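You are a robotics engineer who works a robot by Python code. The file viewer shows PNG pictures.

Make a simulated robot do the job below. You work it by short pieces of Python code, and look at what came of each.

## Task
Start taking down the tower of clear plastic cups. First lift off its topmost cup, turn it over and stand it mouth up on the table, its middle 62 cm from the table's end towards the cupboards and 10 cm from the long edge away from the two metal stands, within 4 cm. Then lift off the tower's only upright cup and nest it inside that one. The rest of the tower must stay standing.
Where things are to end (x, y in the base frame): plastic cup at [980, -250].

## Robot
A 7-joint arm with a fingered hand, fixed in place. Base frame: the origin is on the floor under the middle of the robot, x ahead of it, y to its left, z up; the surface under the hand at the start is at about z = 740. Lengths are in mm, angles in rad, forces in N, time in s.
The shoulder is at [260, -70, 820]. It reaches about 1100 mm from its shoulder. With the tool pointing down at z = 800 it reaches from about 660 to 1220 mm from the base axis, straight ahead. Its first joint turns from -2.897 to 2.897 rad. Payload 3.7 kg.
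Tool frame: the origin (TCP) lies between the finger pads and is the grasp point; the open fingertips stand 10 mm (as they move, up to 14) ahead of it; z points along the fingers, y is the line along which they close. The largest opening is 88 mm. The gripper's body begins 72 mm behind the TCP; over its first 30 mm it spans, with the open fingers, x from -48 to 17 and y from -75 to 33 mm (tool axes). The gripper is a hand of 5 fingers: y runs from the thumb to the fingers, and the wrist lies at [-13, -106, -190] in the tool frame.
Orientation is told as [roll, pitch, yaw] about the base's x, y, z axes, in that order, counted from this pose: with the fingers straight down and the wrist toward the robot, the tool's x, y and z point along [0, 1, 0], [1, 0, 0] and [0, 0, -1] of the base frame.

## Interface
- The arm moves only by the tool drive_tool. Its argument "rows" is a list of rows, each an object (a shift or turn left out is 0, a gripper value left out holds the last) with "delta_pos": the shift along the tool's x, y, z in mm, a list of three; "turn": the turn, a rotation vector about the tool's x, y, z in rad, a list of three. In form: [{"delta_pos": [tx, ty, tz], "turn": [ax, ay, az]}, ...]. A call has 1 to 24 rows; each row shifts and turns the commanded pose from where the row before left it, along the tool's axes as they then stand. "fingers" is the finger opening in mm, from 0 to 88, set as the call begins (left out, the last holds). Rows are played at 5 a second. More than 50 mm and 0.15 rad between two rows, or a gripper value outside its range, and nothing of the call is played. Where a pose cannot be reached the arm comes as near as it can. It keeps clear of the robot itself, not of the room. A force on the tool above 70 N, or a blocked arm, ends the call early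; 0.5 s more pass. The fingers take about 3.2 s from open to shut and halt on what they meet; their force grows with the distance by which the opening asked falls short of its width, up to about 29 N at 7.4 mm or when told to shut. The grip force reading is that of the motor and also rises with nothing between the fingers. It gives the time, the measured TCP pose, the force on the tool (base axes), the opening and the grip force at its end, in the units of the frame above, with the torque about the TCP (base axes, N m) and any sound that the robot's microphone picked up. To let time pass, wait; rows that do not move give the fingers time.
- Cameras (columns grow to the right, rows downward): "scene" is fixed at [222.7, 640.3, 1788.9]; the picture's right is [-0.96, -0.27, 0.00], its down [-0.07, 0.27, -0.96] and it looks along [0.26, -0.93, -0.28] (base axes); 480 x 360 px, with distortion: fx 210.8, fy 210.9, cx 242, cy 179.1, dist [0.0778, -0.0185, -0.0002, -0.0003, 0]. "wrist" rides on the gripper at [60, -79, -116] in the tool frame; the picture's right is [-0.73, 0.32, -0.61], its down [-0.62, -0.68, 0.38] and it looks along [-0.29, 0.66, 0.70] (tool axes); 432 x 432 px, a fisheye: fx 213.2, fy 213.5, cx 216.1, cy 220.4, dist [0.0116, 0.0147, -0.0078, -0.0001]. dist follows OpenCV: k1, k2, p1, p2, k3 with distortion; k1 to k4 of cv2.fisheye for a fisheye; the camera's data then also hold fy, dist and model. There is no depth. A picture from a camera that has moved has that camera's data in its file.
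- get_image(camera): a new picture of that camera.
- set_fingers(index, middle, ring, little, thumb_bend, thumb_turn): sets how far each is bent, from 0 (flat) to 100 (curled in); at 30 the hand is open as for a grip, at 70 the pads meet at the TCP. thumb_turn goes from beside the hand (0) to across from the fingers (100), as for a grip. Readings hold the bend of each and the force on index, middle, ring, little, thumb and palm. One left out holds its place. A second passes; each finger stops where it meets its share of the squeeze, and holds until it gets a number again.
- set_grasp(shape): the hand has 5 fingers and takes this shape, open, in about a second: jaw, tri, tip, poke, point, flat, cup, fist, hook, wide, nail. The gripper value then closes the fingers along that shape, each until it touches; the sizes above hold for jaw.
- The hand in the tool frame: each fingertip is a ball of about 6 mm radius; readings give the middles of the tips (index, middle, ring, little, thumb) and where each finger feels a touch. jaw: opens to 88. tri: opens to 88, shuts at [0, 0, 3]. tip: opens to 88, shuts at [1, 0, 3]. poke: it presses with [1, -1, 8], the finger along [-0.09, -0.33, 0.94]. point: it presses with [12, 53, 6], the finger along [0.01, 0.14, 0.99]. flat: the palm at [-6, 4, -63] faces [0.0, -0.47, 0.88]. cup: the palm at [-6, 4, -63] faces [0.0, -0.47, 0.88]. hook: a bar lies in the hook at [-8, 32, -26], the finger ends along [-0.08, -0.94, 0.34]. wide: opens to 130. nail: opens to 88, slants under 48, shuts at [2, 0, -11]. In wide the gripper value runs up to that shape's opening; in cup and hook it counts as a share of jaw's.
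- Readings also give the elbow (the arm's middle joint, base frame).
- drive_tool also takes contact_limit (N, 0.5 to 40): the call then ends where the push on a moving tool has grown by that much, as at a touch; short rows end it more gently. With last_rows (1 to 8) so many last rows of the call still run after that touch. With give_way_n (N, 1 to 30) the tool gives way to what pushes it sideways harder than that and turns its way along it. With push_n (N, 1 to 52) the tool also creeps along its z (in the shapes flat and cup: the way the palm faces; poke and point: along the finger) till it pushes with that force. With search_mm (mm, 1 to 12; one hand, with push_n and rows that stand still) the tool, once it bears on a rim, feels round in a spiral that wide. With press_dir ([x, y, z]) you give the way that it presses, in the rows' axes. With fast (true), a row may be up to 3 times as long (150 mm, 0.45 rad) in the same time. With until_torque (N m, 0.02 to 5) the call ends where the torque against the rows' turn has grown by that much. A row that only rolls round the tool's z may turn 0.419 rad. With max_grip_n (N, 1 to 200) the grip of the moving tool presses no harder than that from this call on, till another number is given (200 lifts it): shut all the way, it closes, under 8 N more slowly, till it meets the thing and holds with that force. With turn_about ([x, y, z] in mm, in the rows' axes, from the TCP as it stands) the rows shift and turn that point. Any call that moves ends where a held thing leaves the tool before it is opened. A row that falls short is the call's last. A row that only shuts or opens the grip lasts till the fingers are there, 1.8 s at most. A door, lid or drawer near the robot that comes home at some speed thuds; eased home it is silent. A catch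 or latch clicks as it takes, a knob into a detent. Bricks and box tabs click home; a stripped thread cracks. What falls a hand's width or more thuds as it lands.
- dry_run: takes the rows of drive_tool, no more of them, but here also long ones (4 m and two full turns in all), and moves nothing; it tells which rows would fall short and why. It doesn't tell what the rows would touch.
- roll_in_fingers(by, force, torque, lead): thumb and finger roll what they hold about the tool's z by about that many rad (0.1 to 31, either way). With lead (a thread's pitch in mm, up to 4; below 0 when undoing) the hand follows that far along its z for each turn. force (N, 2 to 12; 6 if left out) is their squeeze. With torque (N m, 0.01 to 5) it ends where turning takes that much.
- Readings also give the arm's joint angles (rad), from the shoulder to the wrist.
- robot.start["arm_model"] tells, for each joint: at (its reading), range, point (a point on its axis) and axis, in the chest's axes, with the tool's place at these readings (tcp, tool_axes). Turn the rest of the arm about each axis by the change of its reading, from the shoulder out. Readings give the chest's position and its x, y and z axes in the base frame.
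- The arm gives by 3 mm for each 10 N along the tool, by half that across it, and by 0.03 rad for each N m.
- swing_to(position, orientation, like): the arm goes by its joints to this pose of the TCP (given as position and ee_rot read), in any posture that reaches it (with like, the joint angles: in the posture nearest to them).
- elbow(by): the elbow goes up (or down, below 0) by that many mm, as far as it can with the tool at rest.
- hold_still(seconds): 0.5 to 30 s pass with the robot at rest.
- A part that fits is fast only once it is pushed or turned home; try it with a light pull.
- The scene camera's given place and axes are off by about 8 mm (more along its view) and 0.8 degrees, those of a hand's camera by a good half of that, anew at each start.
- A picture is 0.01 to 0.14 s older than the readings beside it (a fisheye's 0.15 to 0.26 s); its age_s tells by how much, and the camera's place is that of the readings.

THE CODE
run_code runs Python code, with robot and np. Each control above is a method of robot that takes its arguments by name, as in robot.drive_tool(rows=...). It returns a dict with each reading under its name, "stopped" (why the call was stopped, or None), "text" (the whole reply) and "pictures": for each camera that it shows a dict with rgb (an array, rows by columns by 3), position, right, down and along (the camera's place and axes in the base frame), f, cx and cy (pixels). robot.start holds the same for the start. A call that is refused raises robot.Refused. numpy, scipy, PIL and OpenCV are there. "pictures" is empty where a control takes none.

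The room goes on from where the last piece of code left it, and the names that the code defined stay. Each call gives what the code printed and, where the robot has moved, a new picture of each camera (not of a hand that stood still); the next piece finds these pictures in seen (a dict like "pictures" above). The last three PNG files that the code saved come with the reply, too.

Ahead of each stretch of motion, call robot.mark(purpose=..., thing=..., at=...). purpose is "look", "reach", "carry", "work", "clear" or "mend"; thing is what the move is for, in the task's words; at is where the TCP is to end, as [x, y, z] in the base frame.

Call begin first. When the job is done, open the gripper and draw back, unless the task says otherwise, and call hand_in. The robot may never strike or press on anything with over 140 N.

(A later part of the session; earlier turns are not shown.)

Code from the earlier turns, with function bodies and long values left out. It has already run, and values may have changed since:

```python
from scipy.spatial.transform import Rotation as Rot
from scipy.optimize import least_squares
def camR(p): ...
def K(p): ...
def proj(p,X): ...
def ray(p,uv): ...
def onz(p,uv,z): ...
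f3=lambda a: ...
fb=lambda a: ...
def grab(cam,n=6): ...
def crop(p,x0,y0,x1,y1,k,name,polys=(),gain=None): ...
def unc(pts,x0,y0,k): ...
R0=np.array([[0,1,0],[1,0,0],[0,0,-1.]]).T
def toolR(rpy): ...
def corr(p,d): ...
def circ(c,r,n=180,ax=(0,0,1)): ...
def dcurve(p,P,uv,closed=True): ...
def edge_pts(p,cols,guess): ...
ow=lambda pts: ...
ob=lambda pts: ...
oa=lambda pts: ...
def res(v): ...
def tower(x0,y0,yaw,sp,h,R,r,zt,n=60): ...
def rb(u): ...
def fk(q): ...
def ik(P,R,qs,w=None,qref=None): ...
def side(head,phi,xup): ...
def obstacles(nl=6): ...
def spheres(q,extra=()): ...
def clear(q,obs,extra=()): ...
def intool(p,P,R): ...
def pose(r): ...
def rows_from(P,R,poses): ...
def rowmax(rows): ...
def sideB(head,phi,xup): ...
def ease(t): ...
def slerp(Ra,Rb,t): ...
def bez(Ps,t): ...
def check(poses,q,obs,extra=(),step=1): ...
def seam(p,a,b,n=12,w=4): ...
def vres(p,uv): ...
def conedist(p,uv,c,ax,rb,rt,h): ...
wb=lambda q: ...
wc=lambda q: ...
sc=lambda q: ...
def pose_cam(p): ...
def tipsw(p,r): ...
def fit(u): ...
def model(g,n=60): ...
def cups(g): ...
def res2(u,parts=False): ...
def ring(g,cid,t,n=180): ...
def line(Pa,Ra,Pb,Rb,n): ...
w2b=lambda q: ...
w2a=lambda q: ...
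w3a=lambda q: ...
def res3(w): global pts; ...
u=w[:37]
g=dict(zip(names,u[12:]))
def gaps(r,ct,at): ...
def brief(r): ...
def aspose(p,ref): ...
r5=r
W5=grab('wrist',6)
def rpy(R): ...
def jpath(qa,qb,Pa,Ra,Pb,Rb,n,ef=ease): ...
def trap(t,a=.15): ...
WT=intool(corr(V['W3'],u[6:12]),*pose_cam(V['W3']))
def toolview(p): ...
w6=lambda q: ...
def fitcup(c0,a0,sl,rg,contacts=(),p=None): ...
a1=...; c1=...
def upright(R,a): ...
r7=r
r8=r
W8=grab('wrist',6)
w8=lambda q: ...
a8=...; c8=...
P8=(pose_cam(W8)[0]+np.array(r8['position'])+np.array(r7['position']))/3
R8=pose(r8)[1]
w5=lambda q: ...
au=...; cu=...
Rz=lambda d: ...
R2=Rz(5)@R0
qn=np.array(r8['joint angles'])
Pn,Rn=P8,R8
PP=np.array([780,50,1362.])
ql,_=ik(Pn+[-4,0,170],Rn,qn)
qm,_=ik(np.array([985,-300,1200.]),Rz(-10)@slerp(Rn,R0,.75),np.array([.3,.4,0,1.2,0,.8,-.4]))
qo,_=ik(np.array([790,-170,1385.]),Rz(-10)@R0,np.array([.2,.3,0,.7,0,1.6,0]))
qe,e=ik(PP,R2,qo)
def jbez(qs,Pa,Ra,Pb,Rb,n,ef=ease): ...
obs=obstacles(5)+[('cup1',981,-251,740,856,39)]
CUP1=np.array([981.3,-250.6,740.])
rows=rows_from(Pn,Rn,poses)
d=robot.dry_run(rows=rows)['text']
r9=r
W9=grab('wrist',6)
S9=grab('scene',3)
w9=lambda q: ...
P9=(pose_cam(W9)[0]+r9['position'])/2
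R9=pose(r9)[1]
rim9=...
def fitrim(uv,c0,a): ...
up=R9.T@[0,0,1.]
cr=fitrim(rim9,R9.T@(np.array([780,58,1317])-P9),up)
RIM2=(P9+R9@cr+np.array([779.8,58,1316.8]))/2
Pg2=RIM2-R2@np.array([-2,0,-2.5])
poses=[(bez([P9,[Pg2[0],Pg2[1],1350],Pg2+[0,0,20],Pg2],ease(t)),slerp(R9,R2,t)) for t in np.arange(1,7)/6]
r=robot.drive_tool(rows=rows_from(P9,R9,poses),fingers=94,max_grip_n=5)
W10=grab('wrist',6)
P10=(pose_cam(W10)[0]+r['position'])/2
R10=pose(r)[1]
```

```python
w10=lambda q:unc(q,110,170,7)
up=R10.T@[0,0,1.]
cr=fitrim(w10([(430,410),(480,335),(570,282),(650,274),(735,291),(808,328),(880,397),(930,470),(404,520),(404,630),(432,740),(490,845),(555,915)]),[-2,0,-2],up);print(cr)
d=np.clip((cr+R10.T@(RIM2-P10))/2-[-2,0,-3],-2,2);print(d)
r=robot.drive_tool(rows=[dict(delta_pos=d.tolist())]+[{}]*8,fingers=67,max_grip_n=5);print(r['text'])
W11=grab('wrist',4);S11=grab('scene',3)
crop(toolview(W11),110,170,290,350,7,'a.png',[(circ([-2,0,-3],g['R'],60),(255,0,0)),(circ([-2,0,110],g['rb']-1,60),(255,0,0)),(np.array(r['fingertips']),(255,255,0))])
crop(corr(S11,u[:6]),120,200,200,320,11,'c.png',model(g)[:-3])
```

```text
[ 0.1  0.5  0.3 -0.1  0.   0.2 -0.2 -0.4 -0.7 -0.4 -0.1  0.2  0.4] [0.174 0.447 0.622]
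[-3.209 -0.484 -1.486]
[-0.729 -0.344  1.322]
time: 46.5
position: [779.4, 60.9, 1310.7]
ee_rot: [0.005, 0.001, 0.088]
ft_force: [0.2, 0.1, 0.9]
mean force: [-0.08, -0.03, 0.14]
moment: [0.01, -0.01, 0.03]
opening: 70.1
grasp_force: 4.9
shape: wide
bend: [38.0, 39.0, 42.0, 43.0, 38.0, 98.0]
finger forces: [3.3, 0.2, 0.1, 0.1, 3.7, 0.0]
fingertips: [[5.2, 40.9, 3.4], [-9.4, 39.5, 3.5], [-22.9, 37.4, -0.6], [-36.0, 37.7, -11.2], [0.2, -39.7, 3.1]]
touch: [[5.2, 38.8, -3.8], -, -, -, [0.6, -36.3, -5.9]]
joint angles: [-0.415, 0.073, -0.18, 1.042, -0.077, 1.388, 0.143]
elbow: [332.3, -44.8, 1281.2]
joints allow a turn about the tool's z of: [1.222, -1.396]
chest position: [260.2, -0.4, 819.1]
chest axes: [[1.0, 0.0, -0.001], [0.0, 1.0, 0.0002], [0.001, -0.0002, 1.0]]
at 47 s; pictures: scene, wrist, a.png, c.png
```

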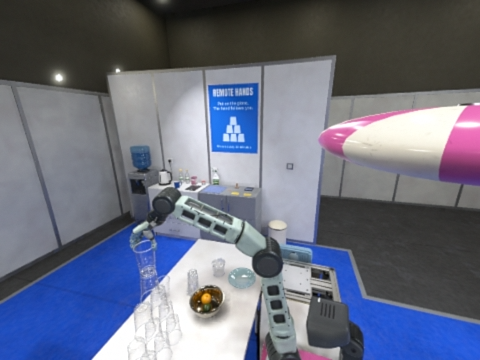

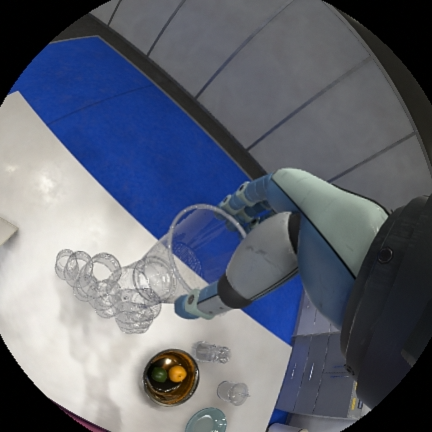

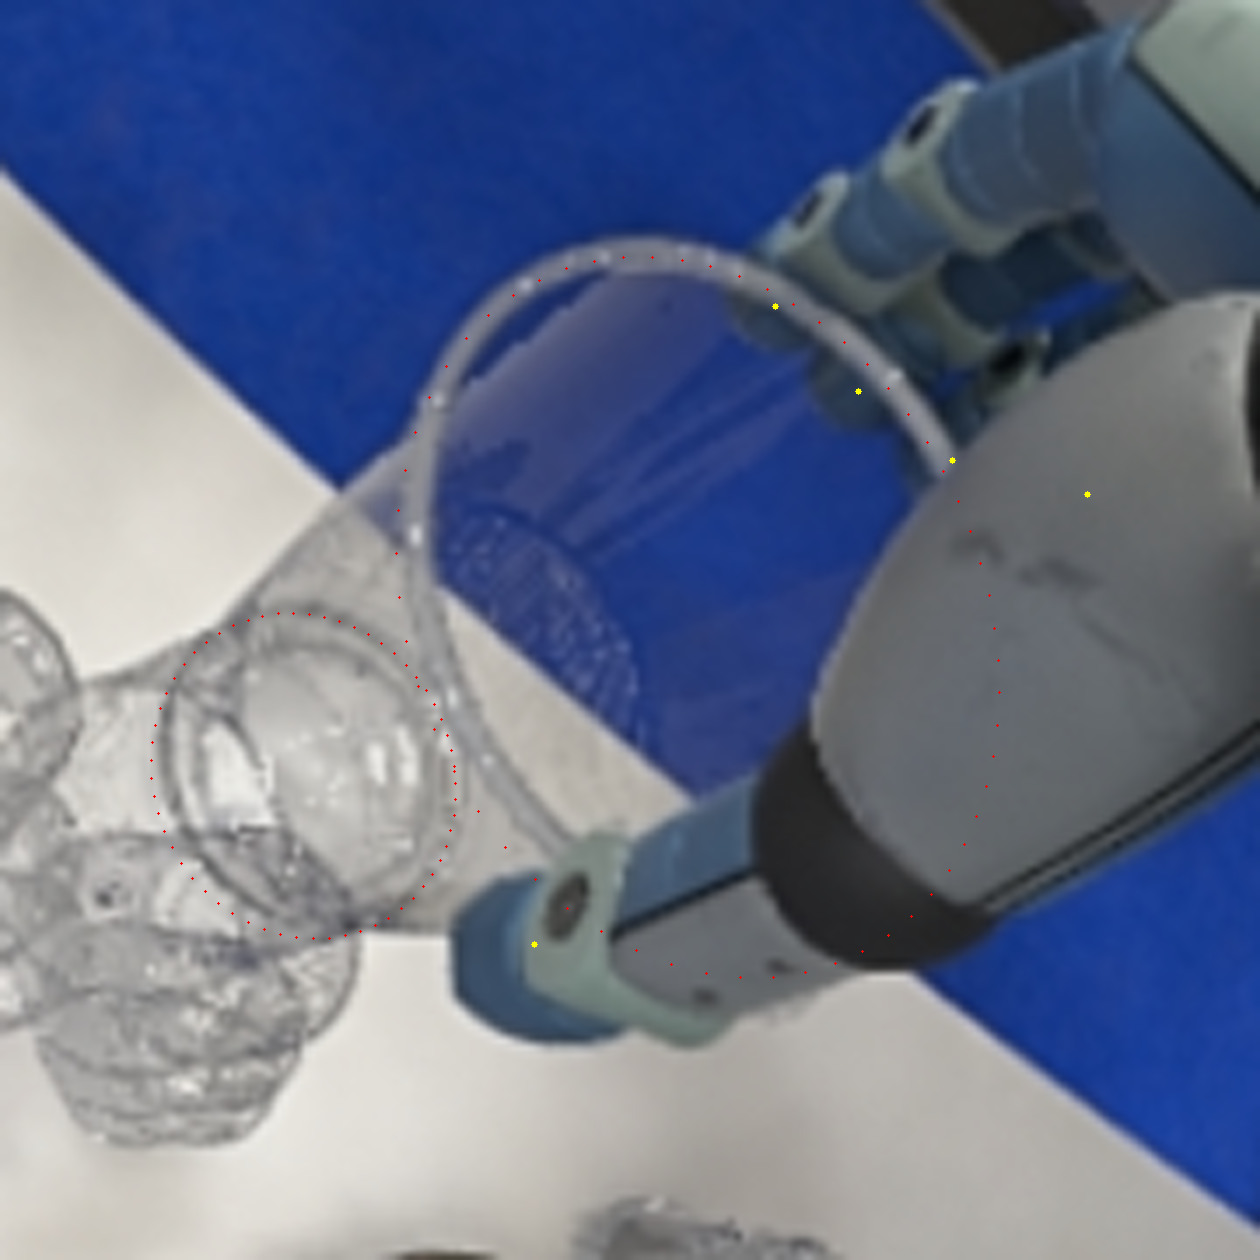

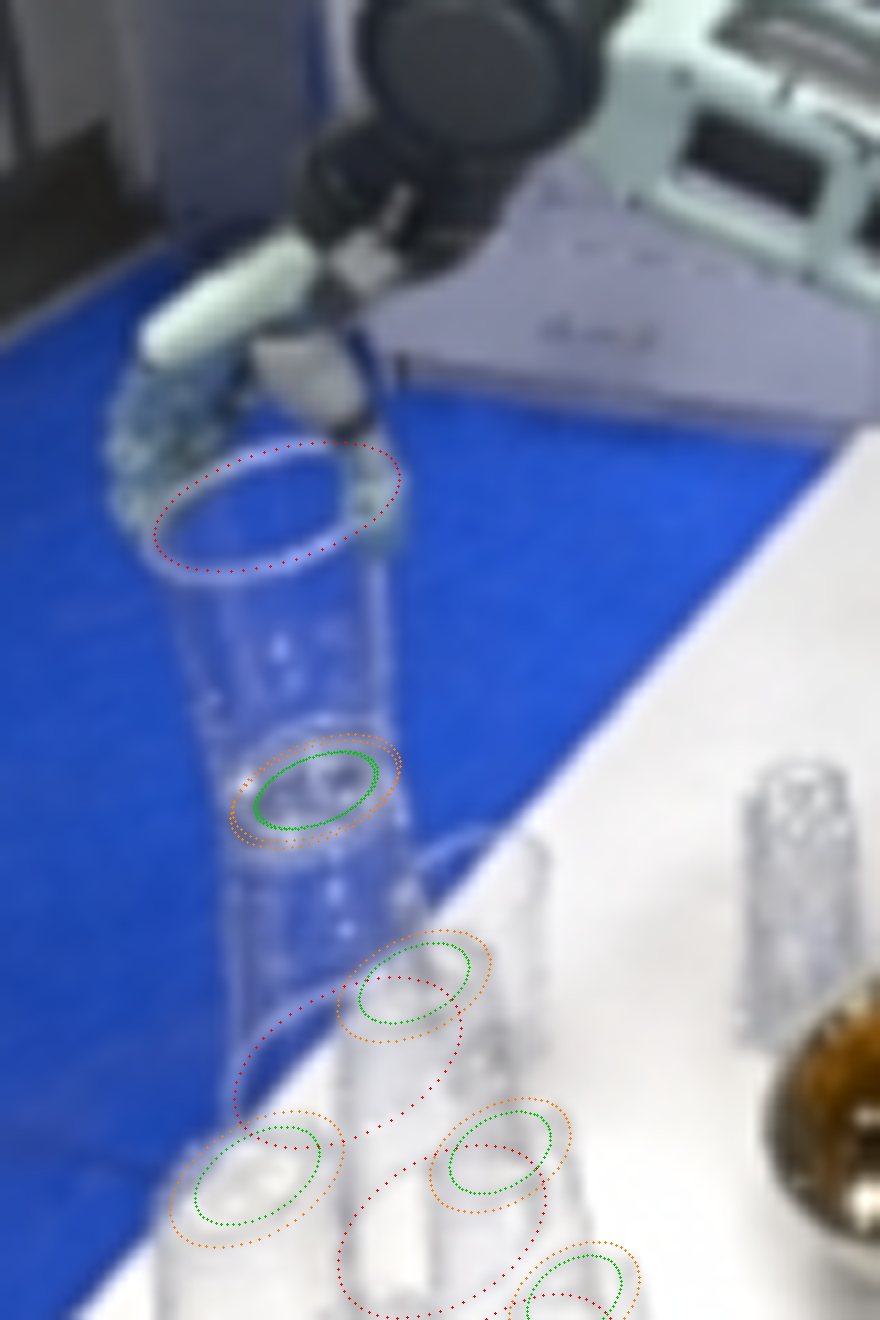

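```python
r11=r;Pn,Rn=pose(r);qn=np.array(r['joint angles'])
R3=Rz(-14)@R0
PN=np.array([CUP1[0],CUP1[1],995.])-R3@np.array([-2,1.5,0])
poses=[(Pn+[0,0,z],Rn) for z in(1,4,9,17,27)]
Pl=poses[-1][0]
for t in np.arange(1,20)/19:
    e=.25*t+.75*ease(t) if t<.5 else .25*t+.75*ease(t)
    e=np.interp(t,[0,1],[0,1]);e=trap(.06+.94*t,.25);e0=trap(.06,.25);e=(e-e0)/(1-e0)
    poses.append((bez([Pl,Pl+[10,-20,50],[900,-260,1370],[PN[0],PN[1],1160],PN],e),slerp(Rn,R3,e)))
cup2S=[((-2,1,k),39) for k in(10,45,85)]
check(poses,qn,obstacles(4)+[('cup1',981,-251,740,856,39)],cup2S)
rows=rows_from(Pn,Rn,poses);print(rowmax(rows));d=robot.dry_run(rows=rows)['text'];assert d.startswith('every'),d
robot.mark(purpose='carry',thing="the tower's upright cup",at=[PN[0],PN[1],868])
r=robot.drive_tool(rows=rows,fingers=62,max_grip_n=5);print(r['text'])
r12=r;W12=grab('wrist',8);S12=grab('scene',3);P12=(pose_cam(W12)[0]+r['position'])/2;R12=pose(r)[1]
tl=lambda X,P,R:(X-P)@R
crop(toolview(W12),100,190,260,340,8,'a.png',[(tl(circ(CUP1+[0,0,114.4],g['R'],50),P12,R12),(255,0,0)),(tl(circ(CUP1,26.6,40),P12,R12),(255,0,0))])
crop(toolview(W12),95,235,195,330,13,'b.png',gain=(90,240))
crop(corr(S12,u[:6]),110,220,230,360,9,'c.png',model(g)[:-6])
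```

```text
0 [ 779.   61. 1312.] [-0.28  0.08 -0.03  1.04 -0.09  1.39  0.15] 0.0 [(-15, 'L3', 'h20'), (101, 'L2', 'h20')]
1 [ 779.   61. 1315.] [-0.26  0.08 -0.    1.02 -0.1   1.4   0.15] 0.0 [(-12, 'L3', 'h20'), (104, 'L2', 'h20')]
2 [ 779.   61. 1320.] [-0.26  0.09 -0.    1.   -0.1   1.42  0.15] 0.0 [(-7, 'L3', 'h20'), (109, 'L2', 'h20')]
3 [ 779.   61. 1328.] [-0.26  0.1  -0.    0.96 -0.1   1.44  0.15] 0.0 [(1, 'L3', 'h20'), (117, 'L2', 'h20')]
4 [ 779.   61. 1338.] [-0.26  0.12 -0.    0.91 -0.1   1.48  0.15] 0.0 [(11, 'L3', 'h20'), (127, 'L2', 'h20')]
5 [ 781.   58. 1342.] [-0.25  0.13 -0.    0.88 -0.1   1.49  0.15] 0.0 [(16, 'L3', 'h20'), (131, 'L2', 'h20')]
6 [ 784.   51. 1348.] [-0.24  0.15 -0.    0.84 -0.1   1.52  0.14] 0.0 [(21, 'L3', 'h20'), (137, 'L2', 'h20')]
7 [ 790.   36. 1354.] [-0.2   0.17 -0.    0.79 -0.09  1.54  0.12] 0.0 [(28, 'L3', 'h20'), (143, 'L2', 'h20')]
8 [ 801.   10. 1358.] [-0.15  0.2  -0.    0.74 -0.06  1.56  0.09] 0.0 [(33, 'L3', 'h20'), (147, 'L2', 'h20')]
9 [ 816.  -23. 1357.] [-0.07  0.23 -0.    0.69 -0.03  1.57  0.05] 0.0 [(49, 'L3', 'h20'), (147, 'L2', 'h20')]
10 [ 833.  -59. 1350.] [ 0.    0.26 -0.    0.67 -0.    1.57  0.01] 0.0 [(74, 'L3', 'h20'), (149, 'L2', 'h20')]
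11 [ 852.  -96. 1338.] [ 0.07  0.29 -0.    0.66  0.03  1.54 -0.03] 0.0 [(105, 'L3', 'h20'), (155, 'L2', 'h20')]
12 [ 871. -131. 1320.] [ 0.13  0.32 -0.    0.68  0.05  1.5  -0.06] 0.0 [(138, 'L3', 'h20'), (164, 'L2', 'h20')]
13 [ 891. -162. 1296.] [ 0.18  0.34 -0.    0.72  0.06  1.44 -0.09] 0.0 [(172, 'L3', 'h20'), (177, 'L2', 'h20')]
14 [ 910. -189. 1266.] [ 0.22  0.35 -0.    0.78  0.07  1.37 -0.11] 0.0 [(191, 'L2', 'h20'), (205, 'L3', 'h20')]
15 [ 927. -211. 1232.] [ 0.24  0.36 -0.    0.86  0.08  1.28 -0.12] 0.0 [(201, 'L3', 'h17'), (206, 'L2', 'h20')]
16 [ 943. -227. 1193.] [ 0.26  0.37 -0.    0.95  0.08  1.18 -0.12] 0.0 [(197, 'L3', 'h17'), (212, 'stack', 'h20')]
17 [ 957. -239. 1151.] [ 0.27  0.38 -0.    1.04  0.07  1.08 -0.11] 0.0 [(171, 'cup1', 'h20'), (178, 'stack', 'h20')]
18 [ 968. -245. 1107.] [ 0.27  0.39 -0.    1.14  0.06  0.97 -0.1 ] 0.0 [(127, 'cup1', 'h20'), (146, 'stack', 'h20')]
19 [ 975. -248. 1067.] [ 0.27  0.39 -0.    1.23  0.05  0.88 -0.08] 0.0 [(87, 'cup1', 'h20'), (121, 'stack', 'h20')]
20 [ 979. -248. 1035.] [ 0.26  0.4  -0.    1.29  0.04  0.8  -0.06] 0.0 [(55, 'cup1', 'h20'), (107, 'stack', 'h20')]
21 [ 980. -248. 1013.] [ 0.26  0.4  -0.    1.34  0.03  0.75 -0.04] 0.0 [(33, 'cup1', 'h20'), (99, 'stack', 'h20')]
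22 [ 980. -248.  999.] [ 0.26  0.41 -0.    1.37  0.02  0.72 -0.03] 0.0 [(19, 'cup1', 'h20'), (96, 'stack', 'h20')]
23 [ 980. -248.  995.] [ 0.26  0.41 -0.    1.37  0.02  0.71 -0.03] 0.0 [(15, 'cup1', 'h20'), (95, 'stack', 'h20')]
(np.float64(46.118199261546046), np.float64(0.022138098201401564))
time: 51.8
position: [979.5, -252.0, 998.3]
ee_rot: [-0.009, -0.006, -0.244]
ft_force: [0.0, -0.6, -0.2]
moment: [0.0, 0.04, 0.01]
opening: 68.2
grasp_force: 4.7
shape: wide
bend: [38.0, 39.0, 42.0, 43.0, 40.0, 98.0]
finger forces: [3.8, 0.1, 0.2, 0.0, 3.8, 0.0]
fingertips: [[5.2, 40.9, 3.4], [-9.4, 39.5, 3.5], [-22.9, 37.4, -0.6], [-36.0, 37.7, -11.2], [1.2, -39.4, 2.5]]
touch: [[6.1, 38.1, -5.0], -, -, -, [0.2, -35.9, -4.9]]
joint angles: [0.0, 0.421, -0.387, 1.377, 0.278, 0.728, -0.209]
elbow: [485.9, -85.0, 1226.7]
joints allow a turn about the tool's z of: [2.094, -1.92]
chest position: [260.4, -0.7, 819.0]
chest axes: [[1.0, 0.0, -0.0012], [0.0, 1.0, 0.0005], [0.0012, -0.0005, 1.0]]
at 52 s; pictures: scene, wrist, a.png, b.png, c.png
```

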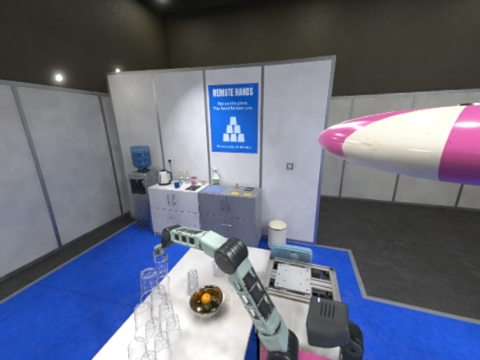

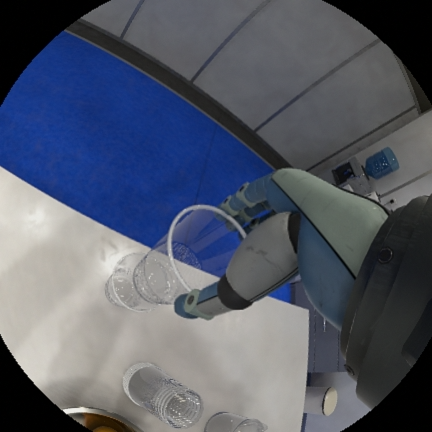

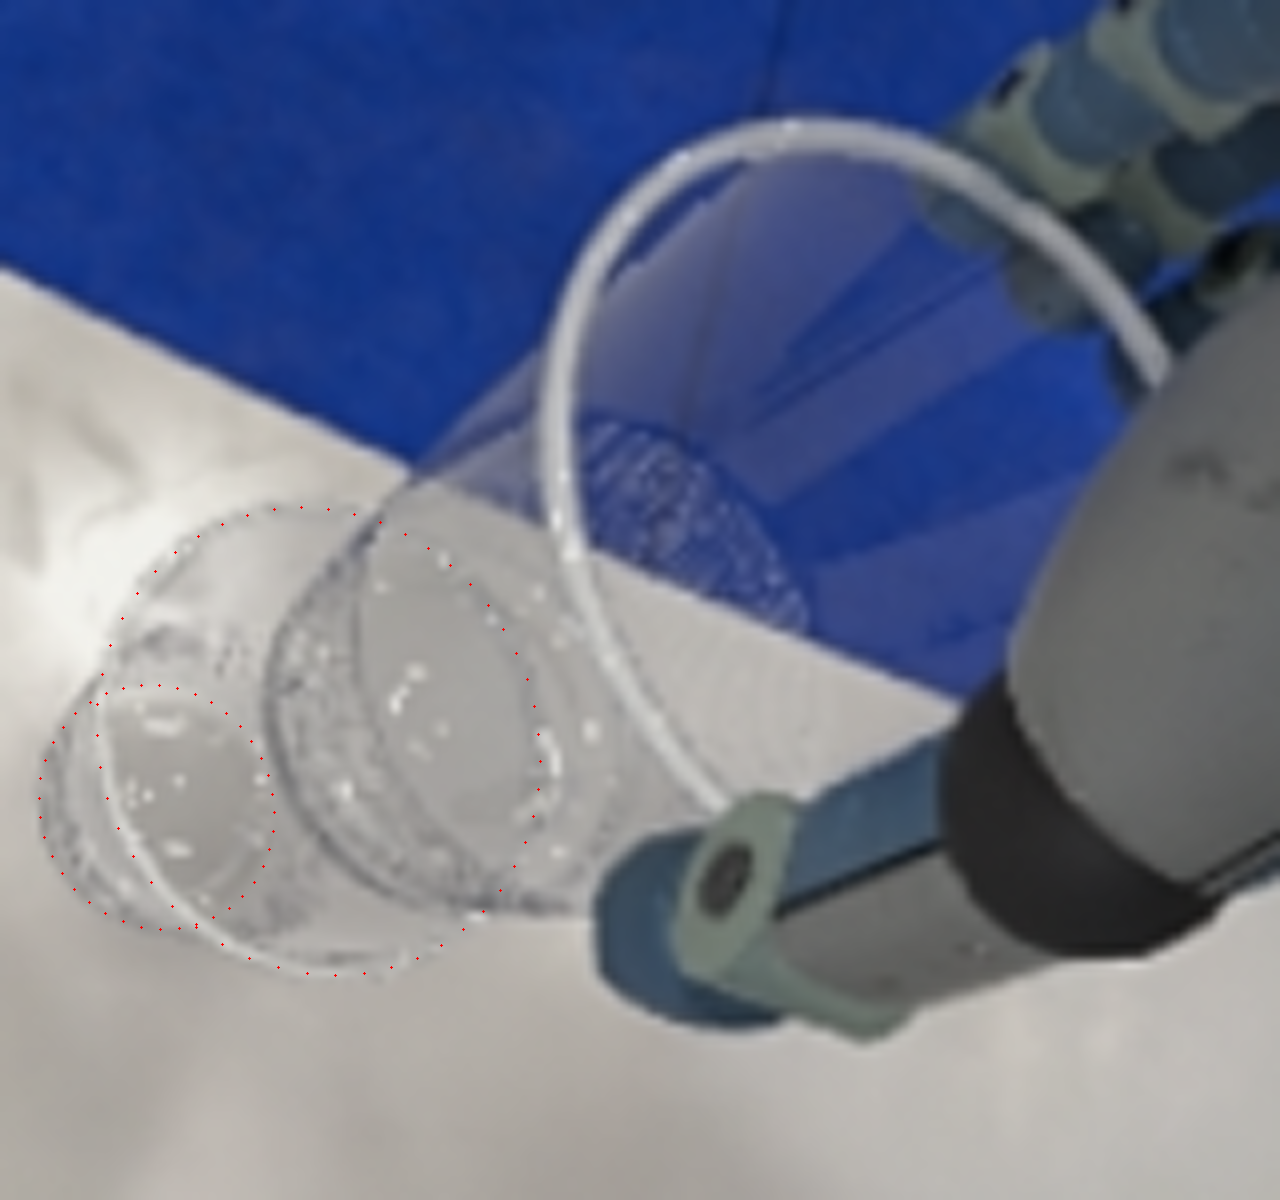

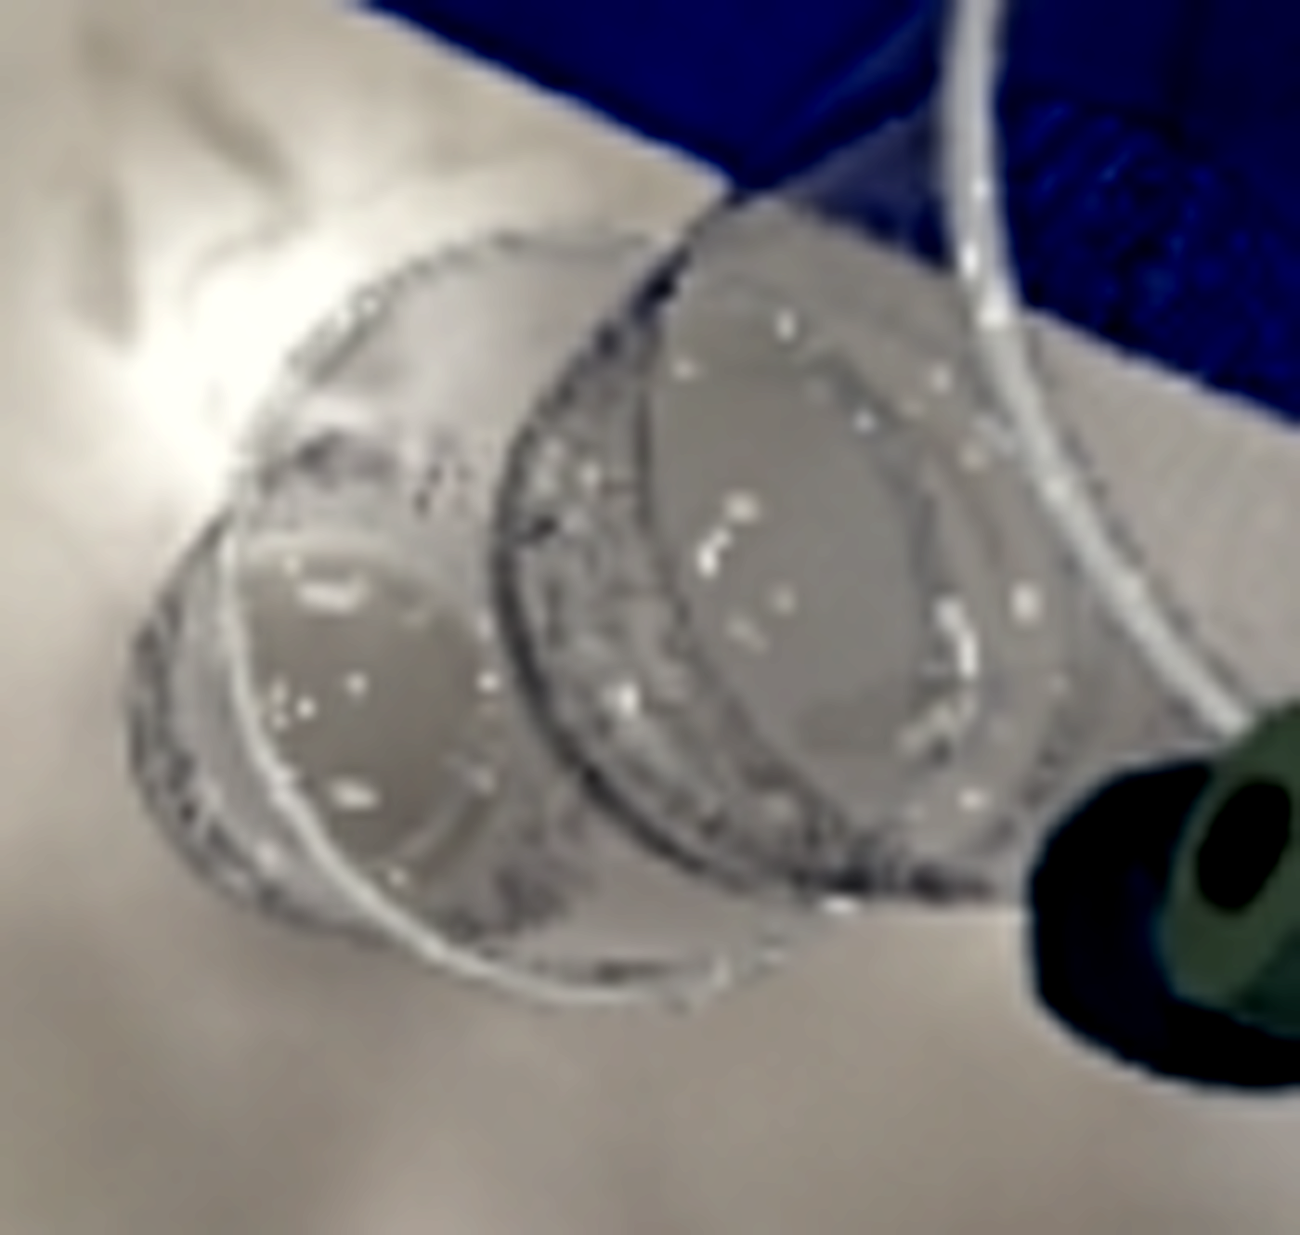

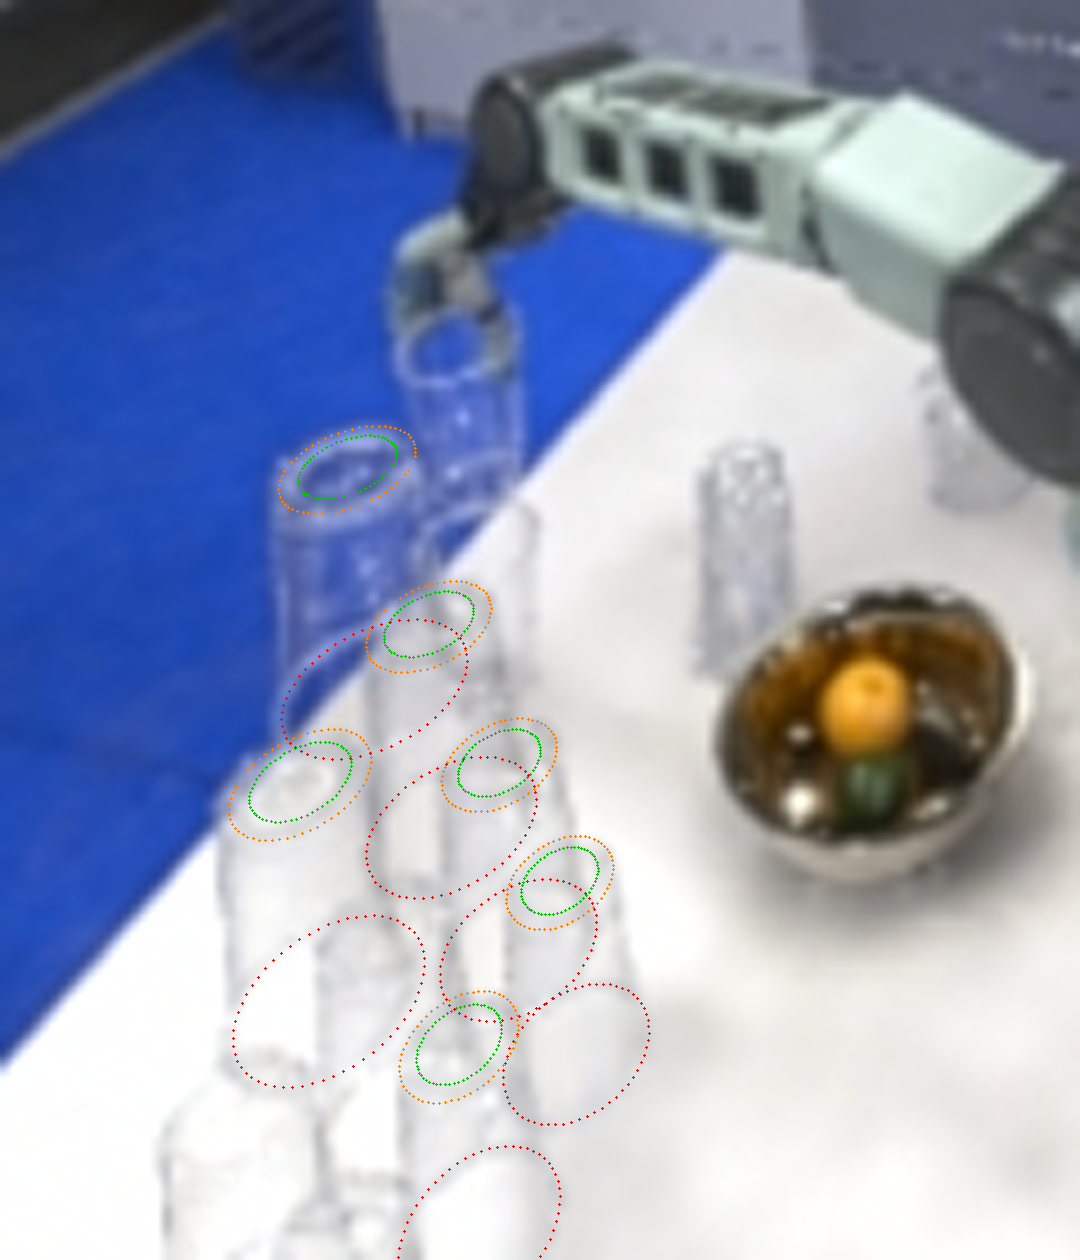

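```python
wa=lambda q:unc(q,100,190,8);wb2=lambda q:unc(q,95,235,13)
print(pose_cam(W12)[0],r12['position'],fk(r12['joint angles'])[0]+[2.1,0,0],rpy(pose_cam(W12)[1]))
c2,a2=fitcup(np.array([-2,1,110.]),np.array([0,0,-1.]),wa([(530,352),(470,412),(410,475),(350,540),(580,919),(520,917)]),
 [('rim',wa([(680,165),(790,132),(880,142),(970,185),(1050,240),(1110,305),(1150,360),(620,225),(572,320),(556,430),(570,545),(608,655),(660,740),(715,798)])),
  ('edge',wb2([(515,445),(492,550),(510,670),(575,785),(670,865),(760,895)]))])
print(c2,a2,c2+a2*114.4)
up=R12.T@[0,0,1.]
rim1=wb2([(230,550),(240,690),(283,795),(360,890),(450,960),(590,993),(715,975),(840,905),(368,305),(500,232),(865,420)])
def f(xy): return dcurve(WT,tl(circ([xy[0],xy[1],854.4],g['R']),P12,R12),rim1)
so=least_squares(f,CUP1[:2]);print(so.x,so.fun.round(1))
print('free',P12+R12@fitrim(rim1,[0,0,140],up))
print('held bottom',P12+R12@c2,'rim',P12+R12@(c2+a2*114.4),R12@a2)
crop(toolview(W12),100,190,260,340,8,'a.png',[(circ(c2+a2,26.6,50,a2),(255,0,0)),(circ(c2+a2*114.4,g['R'],60,a2),(255,0,0))])
crop(W12,110,350,220,432,11,'b.png')
```

```text
[ 980.379 -251.61  1000.42 ] [979.5, -252.0, 998.3] [ 979.895 -251.566 1000.009] [-0.010325286994806504, -0.007442851889124968, -0.24295871170144084]
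fit [-0.4  0.1  0.1 -0.   0.8 -0.1  0.5 -0.2 -0.5 -1.3 -0.1  0.4  1.2 -0.   0.2  0.1 -0.   0.2  0.  -0.7  0.9  0.3 -0.3 -0.5 -0.1  0. ] [0.421 0.424 0.687 0.004 0.004]
[ -4.301   1.664 115.492] [ 0.008  0.032 -0.999] [-3.413  5.275  1.152]
[ 981.853 -250.762] [-0.2 -0.1 -0.1 -0.2  0.3 -0.1 -0.3  0.1 -0.5  0.7 -0.9]
[-0.2 -0.1 -0.1 -0.1  0.4 -0.  -0.1  0.3 -0.4  0.9 -0.6] [0.394 0.429 1.699]
free [ 982.099 -251.089  852.871]
held bottom [ 980.936 -257.556  883.924] rim [ 984.238 -256.403  998.27 ] [0.029 0.01  1.   ]
at 52 s; pictures: a.png, b.png
```

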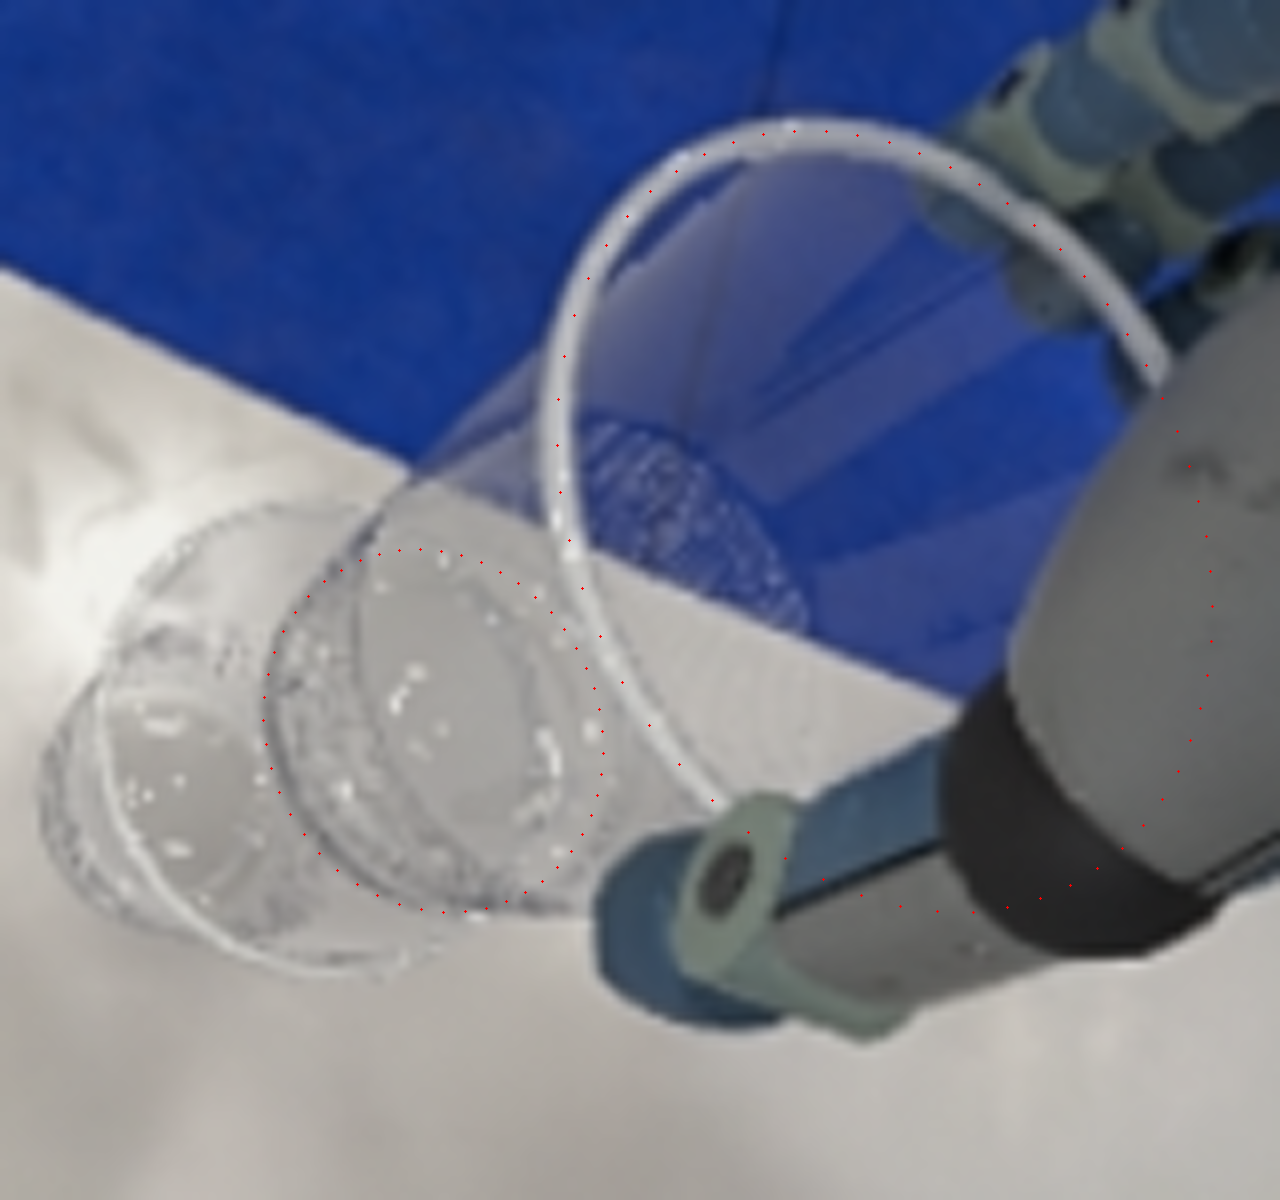

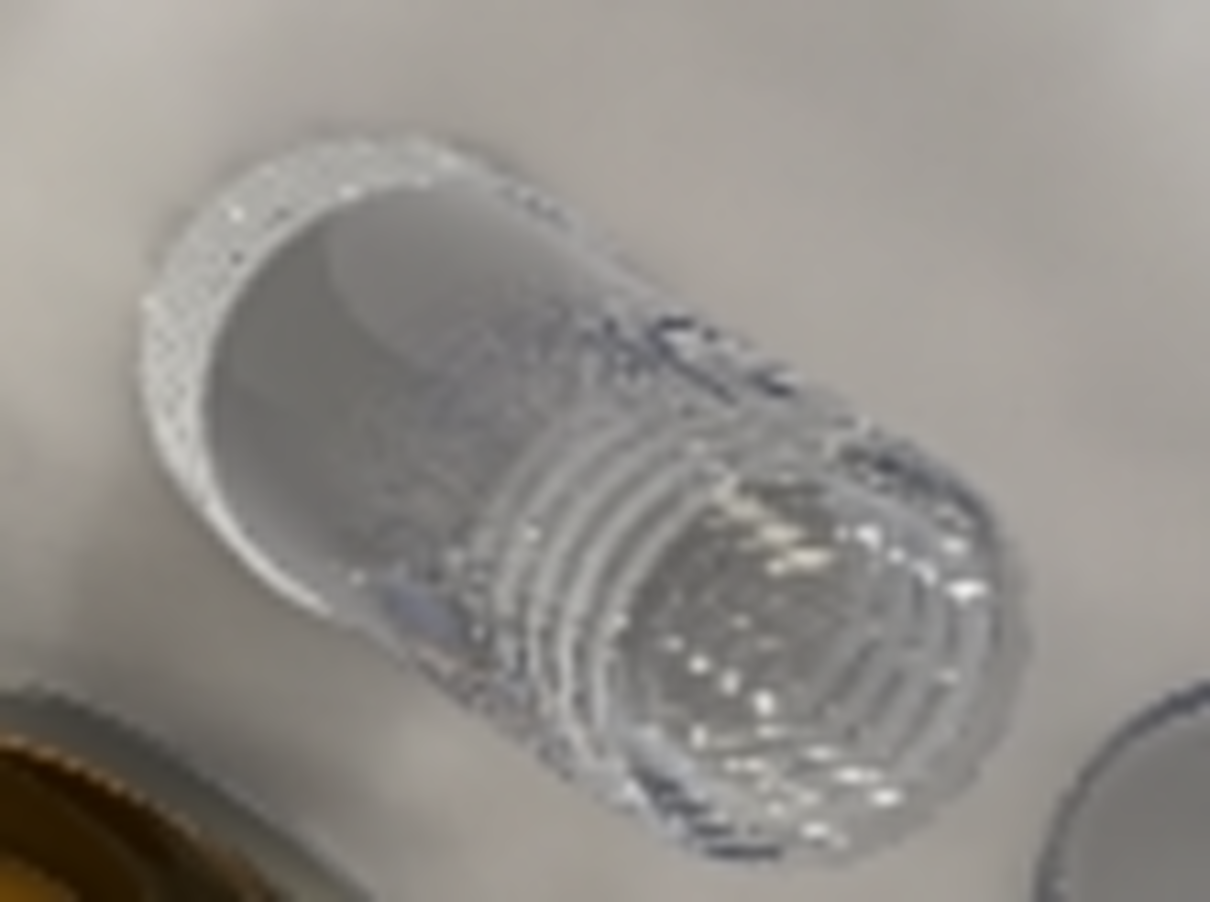

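```python
c2=np.array([-2.8,-0.1,110.]);m2=np.array([-1.5,1.4,-4.5]);a2=(m2-c2)/np.linalg.norm(m2-c2)
CUP1[:2]=[981.7,-250.7]
R4=upright(R12,a2)
def Pat(zb): return np.array([CUP1[0],CUP1[1],zb])-R4@c2
zb0=(P12+R12@c2)[2];print(P12+R12@c2)
poses=[]
for zb,k in[(zb0-3,.3),(zb0-9,.7),(zb0-18,1),(zb0-29,1),(zb0-41,1),(zb0-53,1),(zb0-64,1),(zb0-72,1),(zb0-76,1)]:
    P=Pat(zb);P[:2]=P12[:2]+(P[:2]-P12[:2])*k;poses.append((P,slerp(R12,R4,k)))
r=robot.drive_tool(rows=rows_from(P12,R12,poses));print(r['text'])
r13=r;W13=grab('wrist',8);P13=(pose_cam(W13)[0]+r['position'])/2;R13=pose(r)[1];print(P13+R13@c2,P13+R13@m2)
crop(toolview(W13),110,195,260,330,9,'a.png',[(tl(circ(CUP1+[0,0,114.4],g['R'],50),P13,R13),(255,0,0)),(tl(circ(CUP1,26.6,40),P13,R13),(255,0,0)),(circ(c2+a2,26.6,40,a2),(0,255,0))])
```

```text
[ 979.567 -255.618  889.391]
time: 53.9
position: [983.0, -248.5, 922.3]
ee_rot: [0.011, -0.013, -0.25]
ft_force: [0.1, -0.1, -0.4]
moment: [-0.03, 0.02, -0.02]
opening: 70.3
grasp_force: 5.3
shape: wide
bend: [38.0, 39.0, 42.0, 43.0, 38.0, 99.0]
finger forces: [3.8, 0.0, 0.1, 0.1, 3.7, 0.0]
fingertips: [[5.3, 40.3, 3.7], [-9.4, 39.5, 3.5], [-22.9, 37.4, -0.6], [-36.0, 37.7, -11.2], [-0.4, -40.6, 3.6]]
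touch: [[4.8, 37.2, -3.6], -, -, -, [0.0, -36.3, -4.1]]
joint angles: [0.024, 0.452, -0.339, 1.508, 0.33, 0.56, -0.251]
elbow: [499.2, -90.7, 1220.5]
joints allow a turn about the tool's z of: [2.269, -2.269]
chest position: [260.4, -0.7, 819.0]
chest axes: [[1.0, 0.0, -0.0013], [0.0, 1.0, 0.0005], [0.0013, -0.0005, 1.0]]
[ 984.16  -250.022  813.203] [ 984.181 -249.985  927.721]
at 54 s; pictures: scene, wrist, a.png
```

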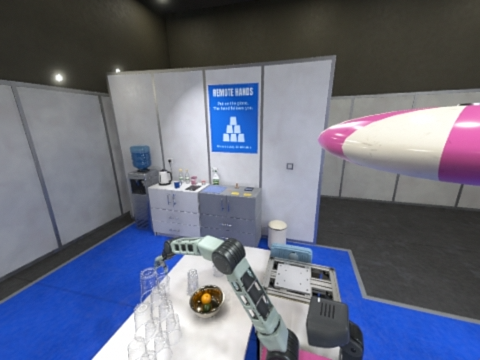

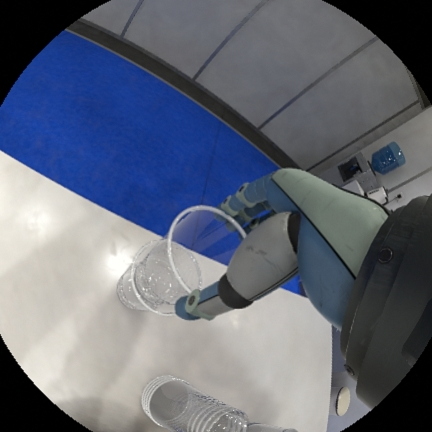

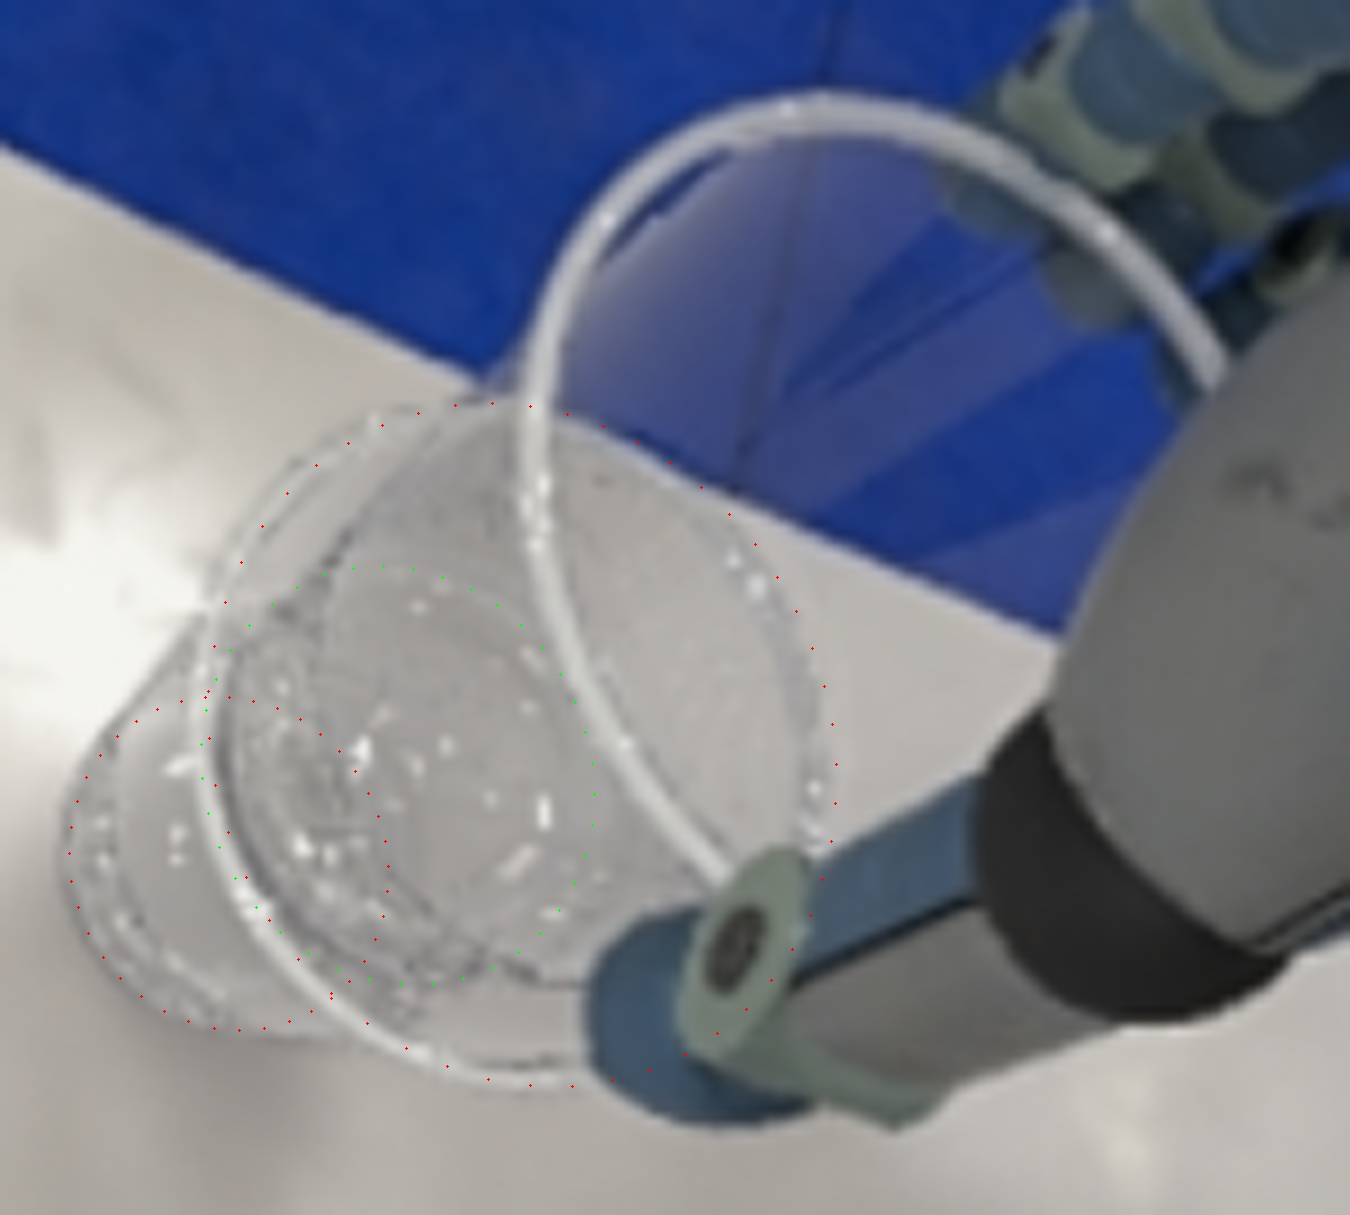

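```python
dxy=np.array([-2.2,-0.2,0])
poses=[(P13+dxy*min(1,dz/12)-[0,0,dz],R13) for dz in(4,9,14,19,24,29,34,39,43,47,50,52.5,54.5)]
r=robot.drive_tool(rows=rows_from(P13,R13,poses),contact_limit=2);print(r['text'])
r14=r;W14=grab('wrist',8);P14=(pose_cam(W14)[0]+r['position'])/2;R14=pose(r)[1];print(P14+R14@c2,P14+R14@m2)
crop(toolview(W14),110,195,260,330,9,'a.png',[(tl(circ(CUP1+[0,0,114.4],g['R'],50),P14,R14),(255,0,0)),(tl(circ(CUP1,26.6,40),P14,R14),(255,0,0))])
```

```text
time: 57.0
position: [979.8, -249.5, 868.6]
ee_rot: [0.011, -0.011, -0.25]
ft_force: [0.1, -0.2, 0.0]
moment: [-0.03, 0.03, 0.01]
opening: 67.4
grasp_force: 4.9
shape: wide
bend: [39.0, 39.0, 43.0, 45.0, 39.0, 98.0]
finger forces: [4.3, 0.1, 0.0, 0.1, 4.5, 0.0]
fingertips: [[3.8, 40.2, 3.4], [-9.4, 39.5, 3.5], [-22.7, 36.4, -0.2], [-36.5, 36.5, -10.6], [0.7, -39.8, 3.2]]
touch: [[5.6, 37.0, -4.1], -, -, -, [2.3, -36.1, -5.3]]
joint angles: [0.056, 0.485, -0.291, 1.59, 0.367, 0.445, -0.297]
elbow: [511.0, -99.4, 1210.4]
joints allow a turn about the tool's z of: [2.443, -2.443]
chest position: [260.4, -0.7, 819.0]
chest axes: [[1.0, 0.0, -0.0013], [0.0, 1.0, 0.0005], [0.0013, -0.0005, 1.0]]
[ 980.853 -250.796  758.413] [ 981.095 -250.817  872.93 ]
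at 57 s; pictures: scene, wrist, a.png
```

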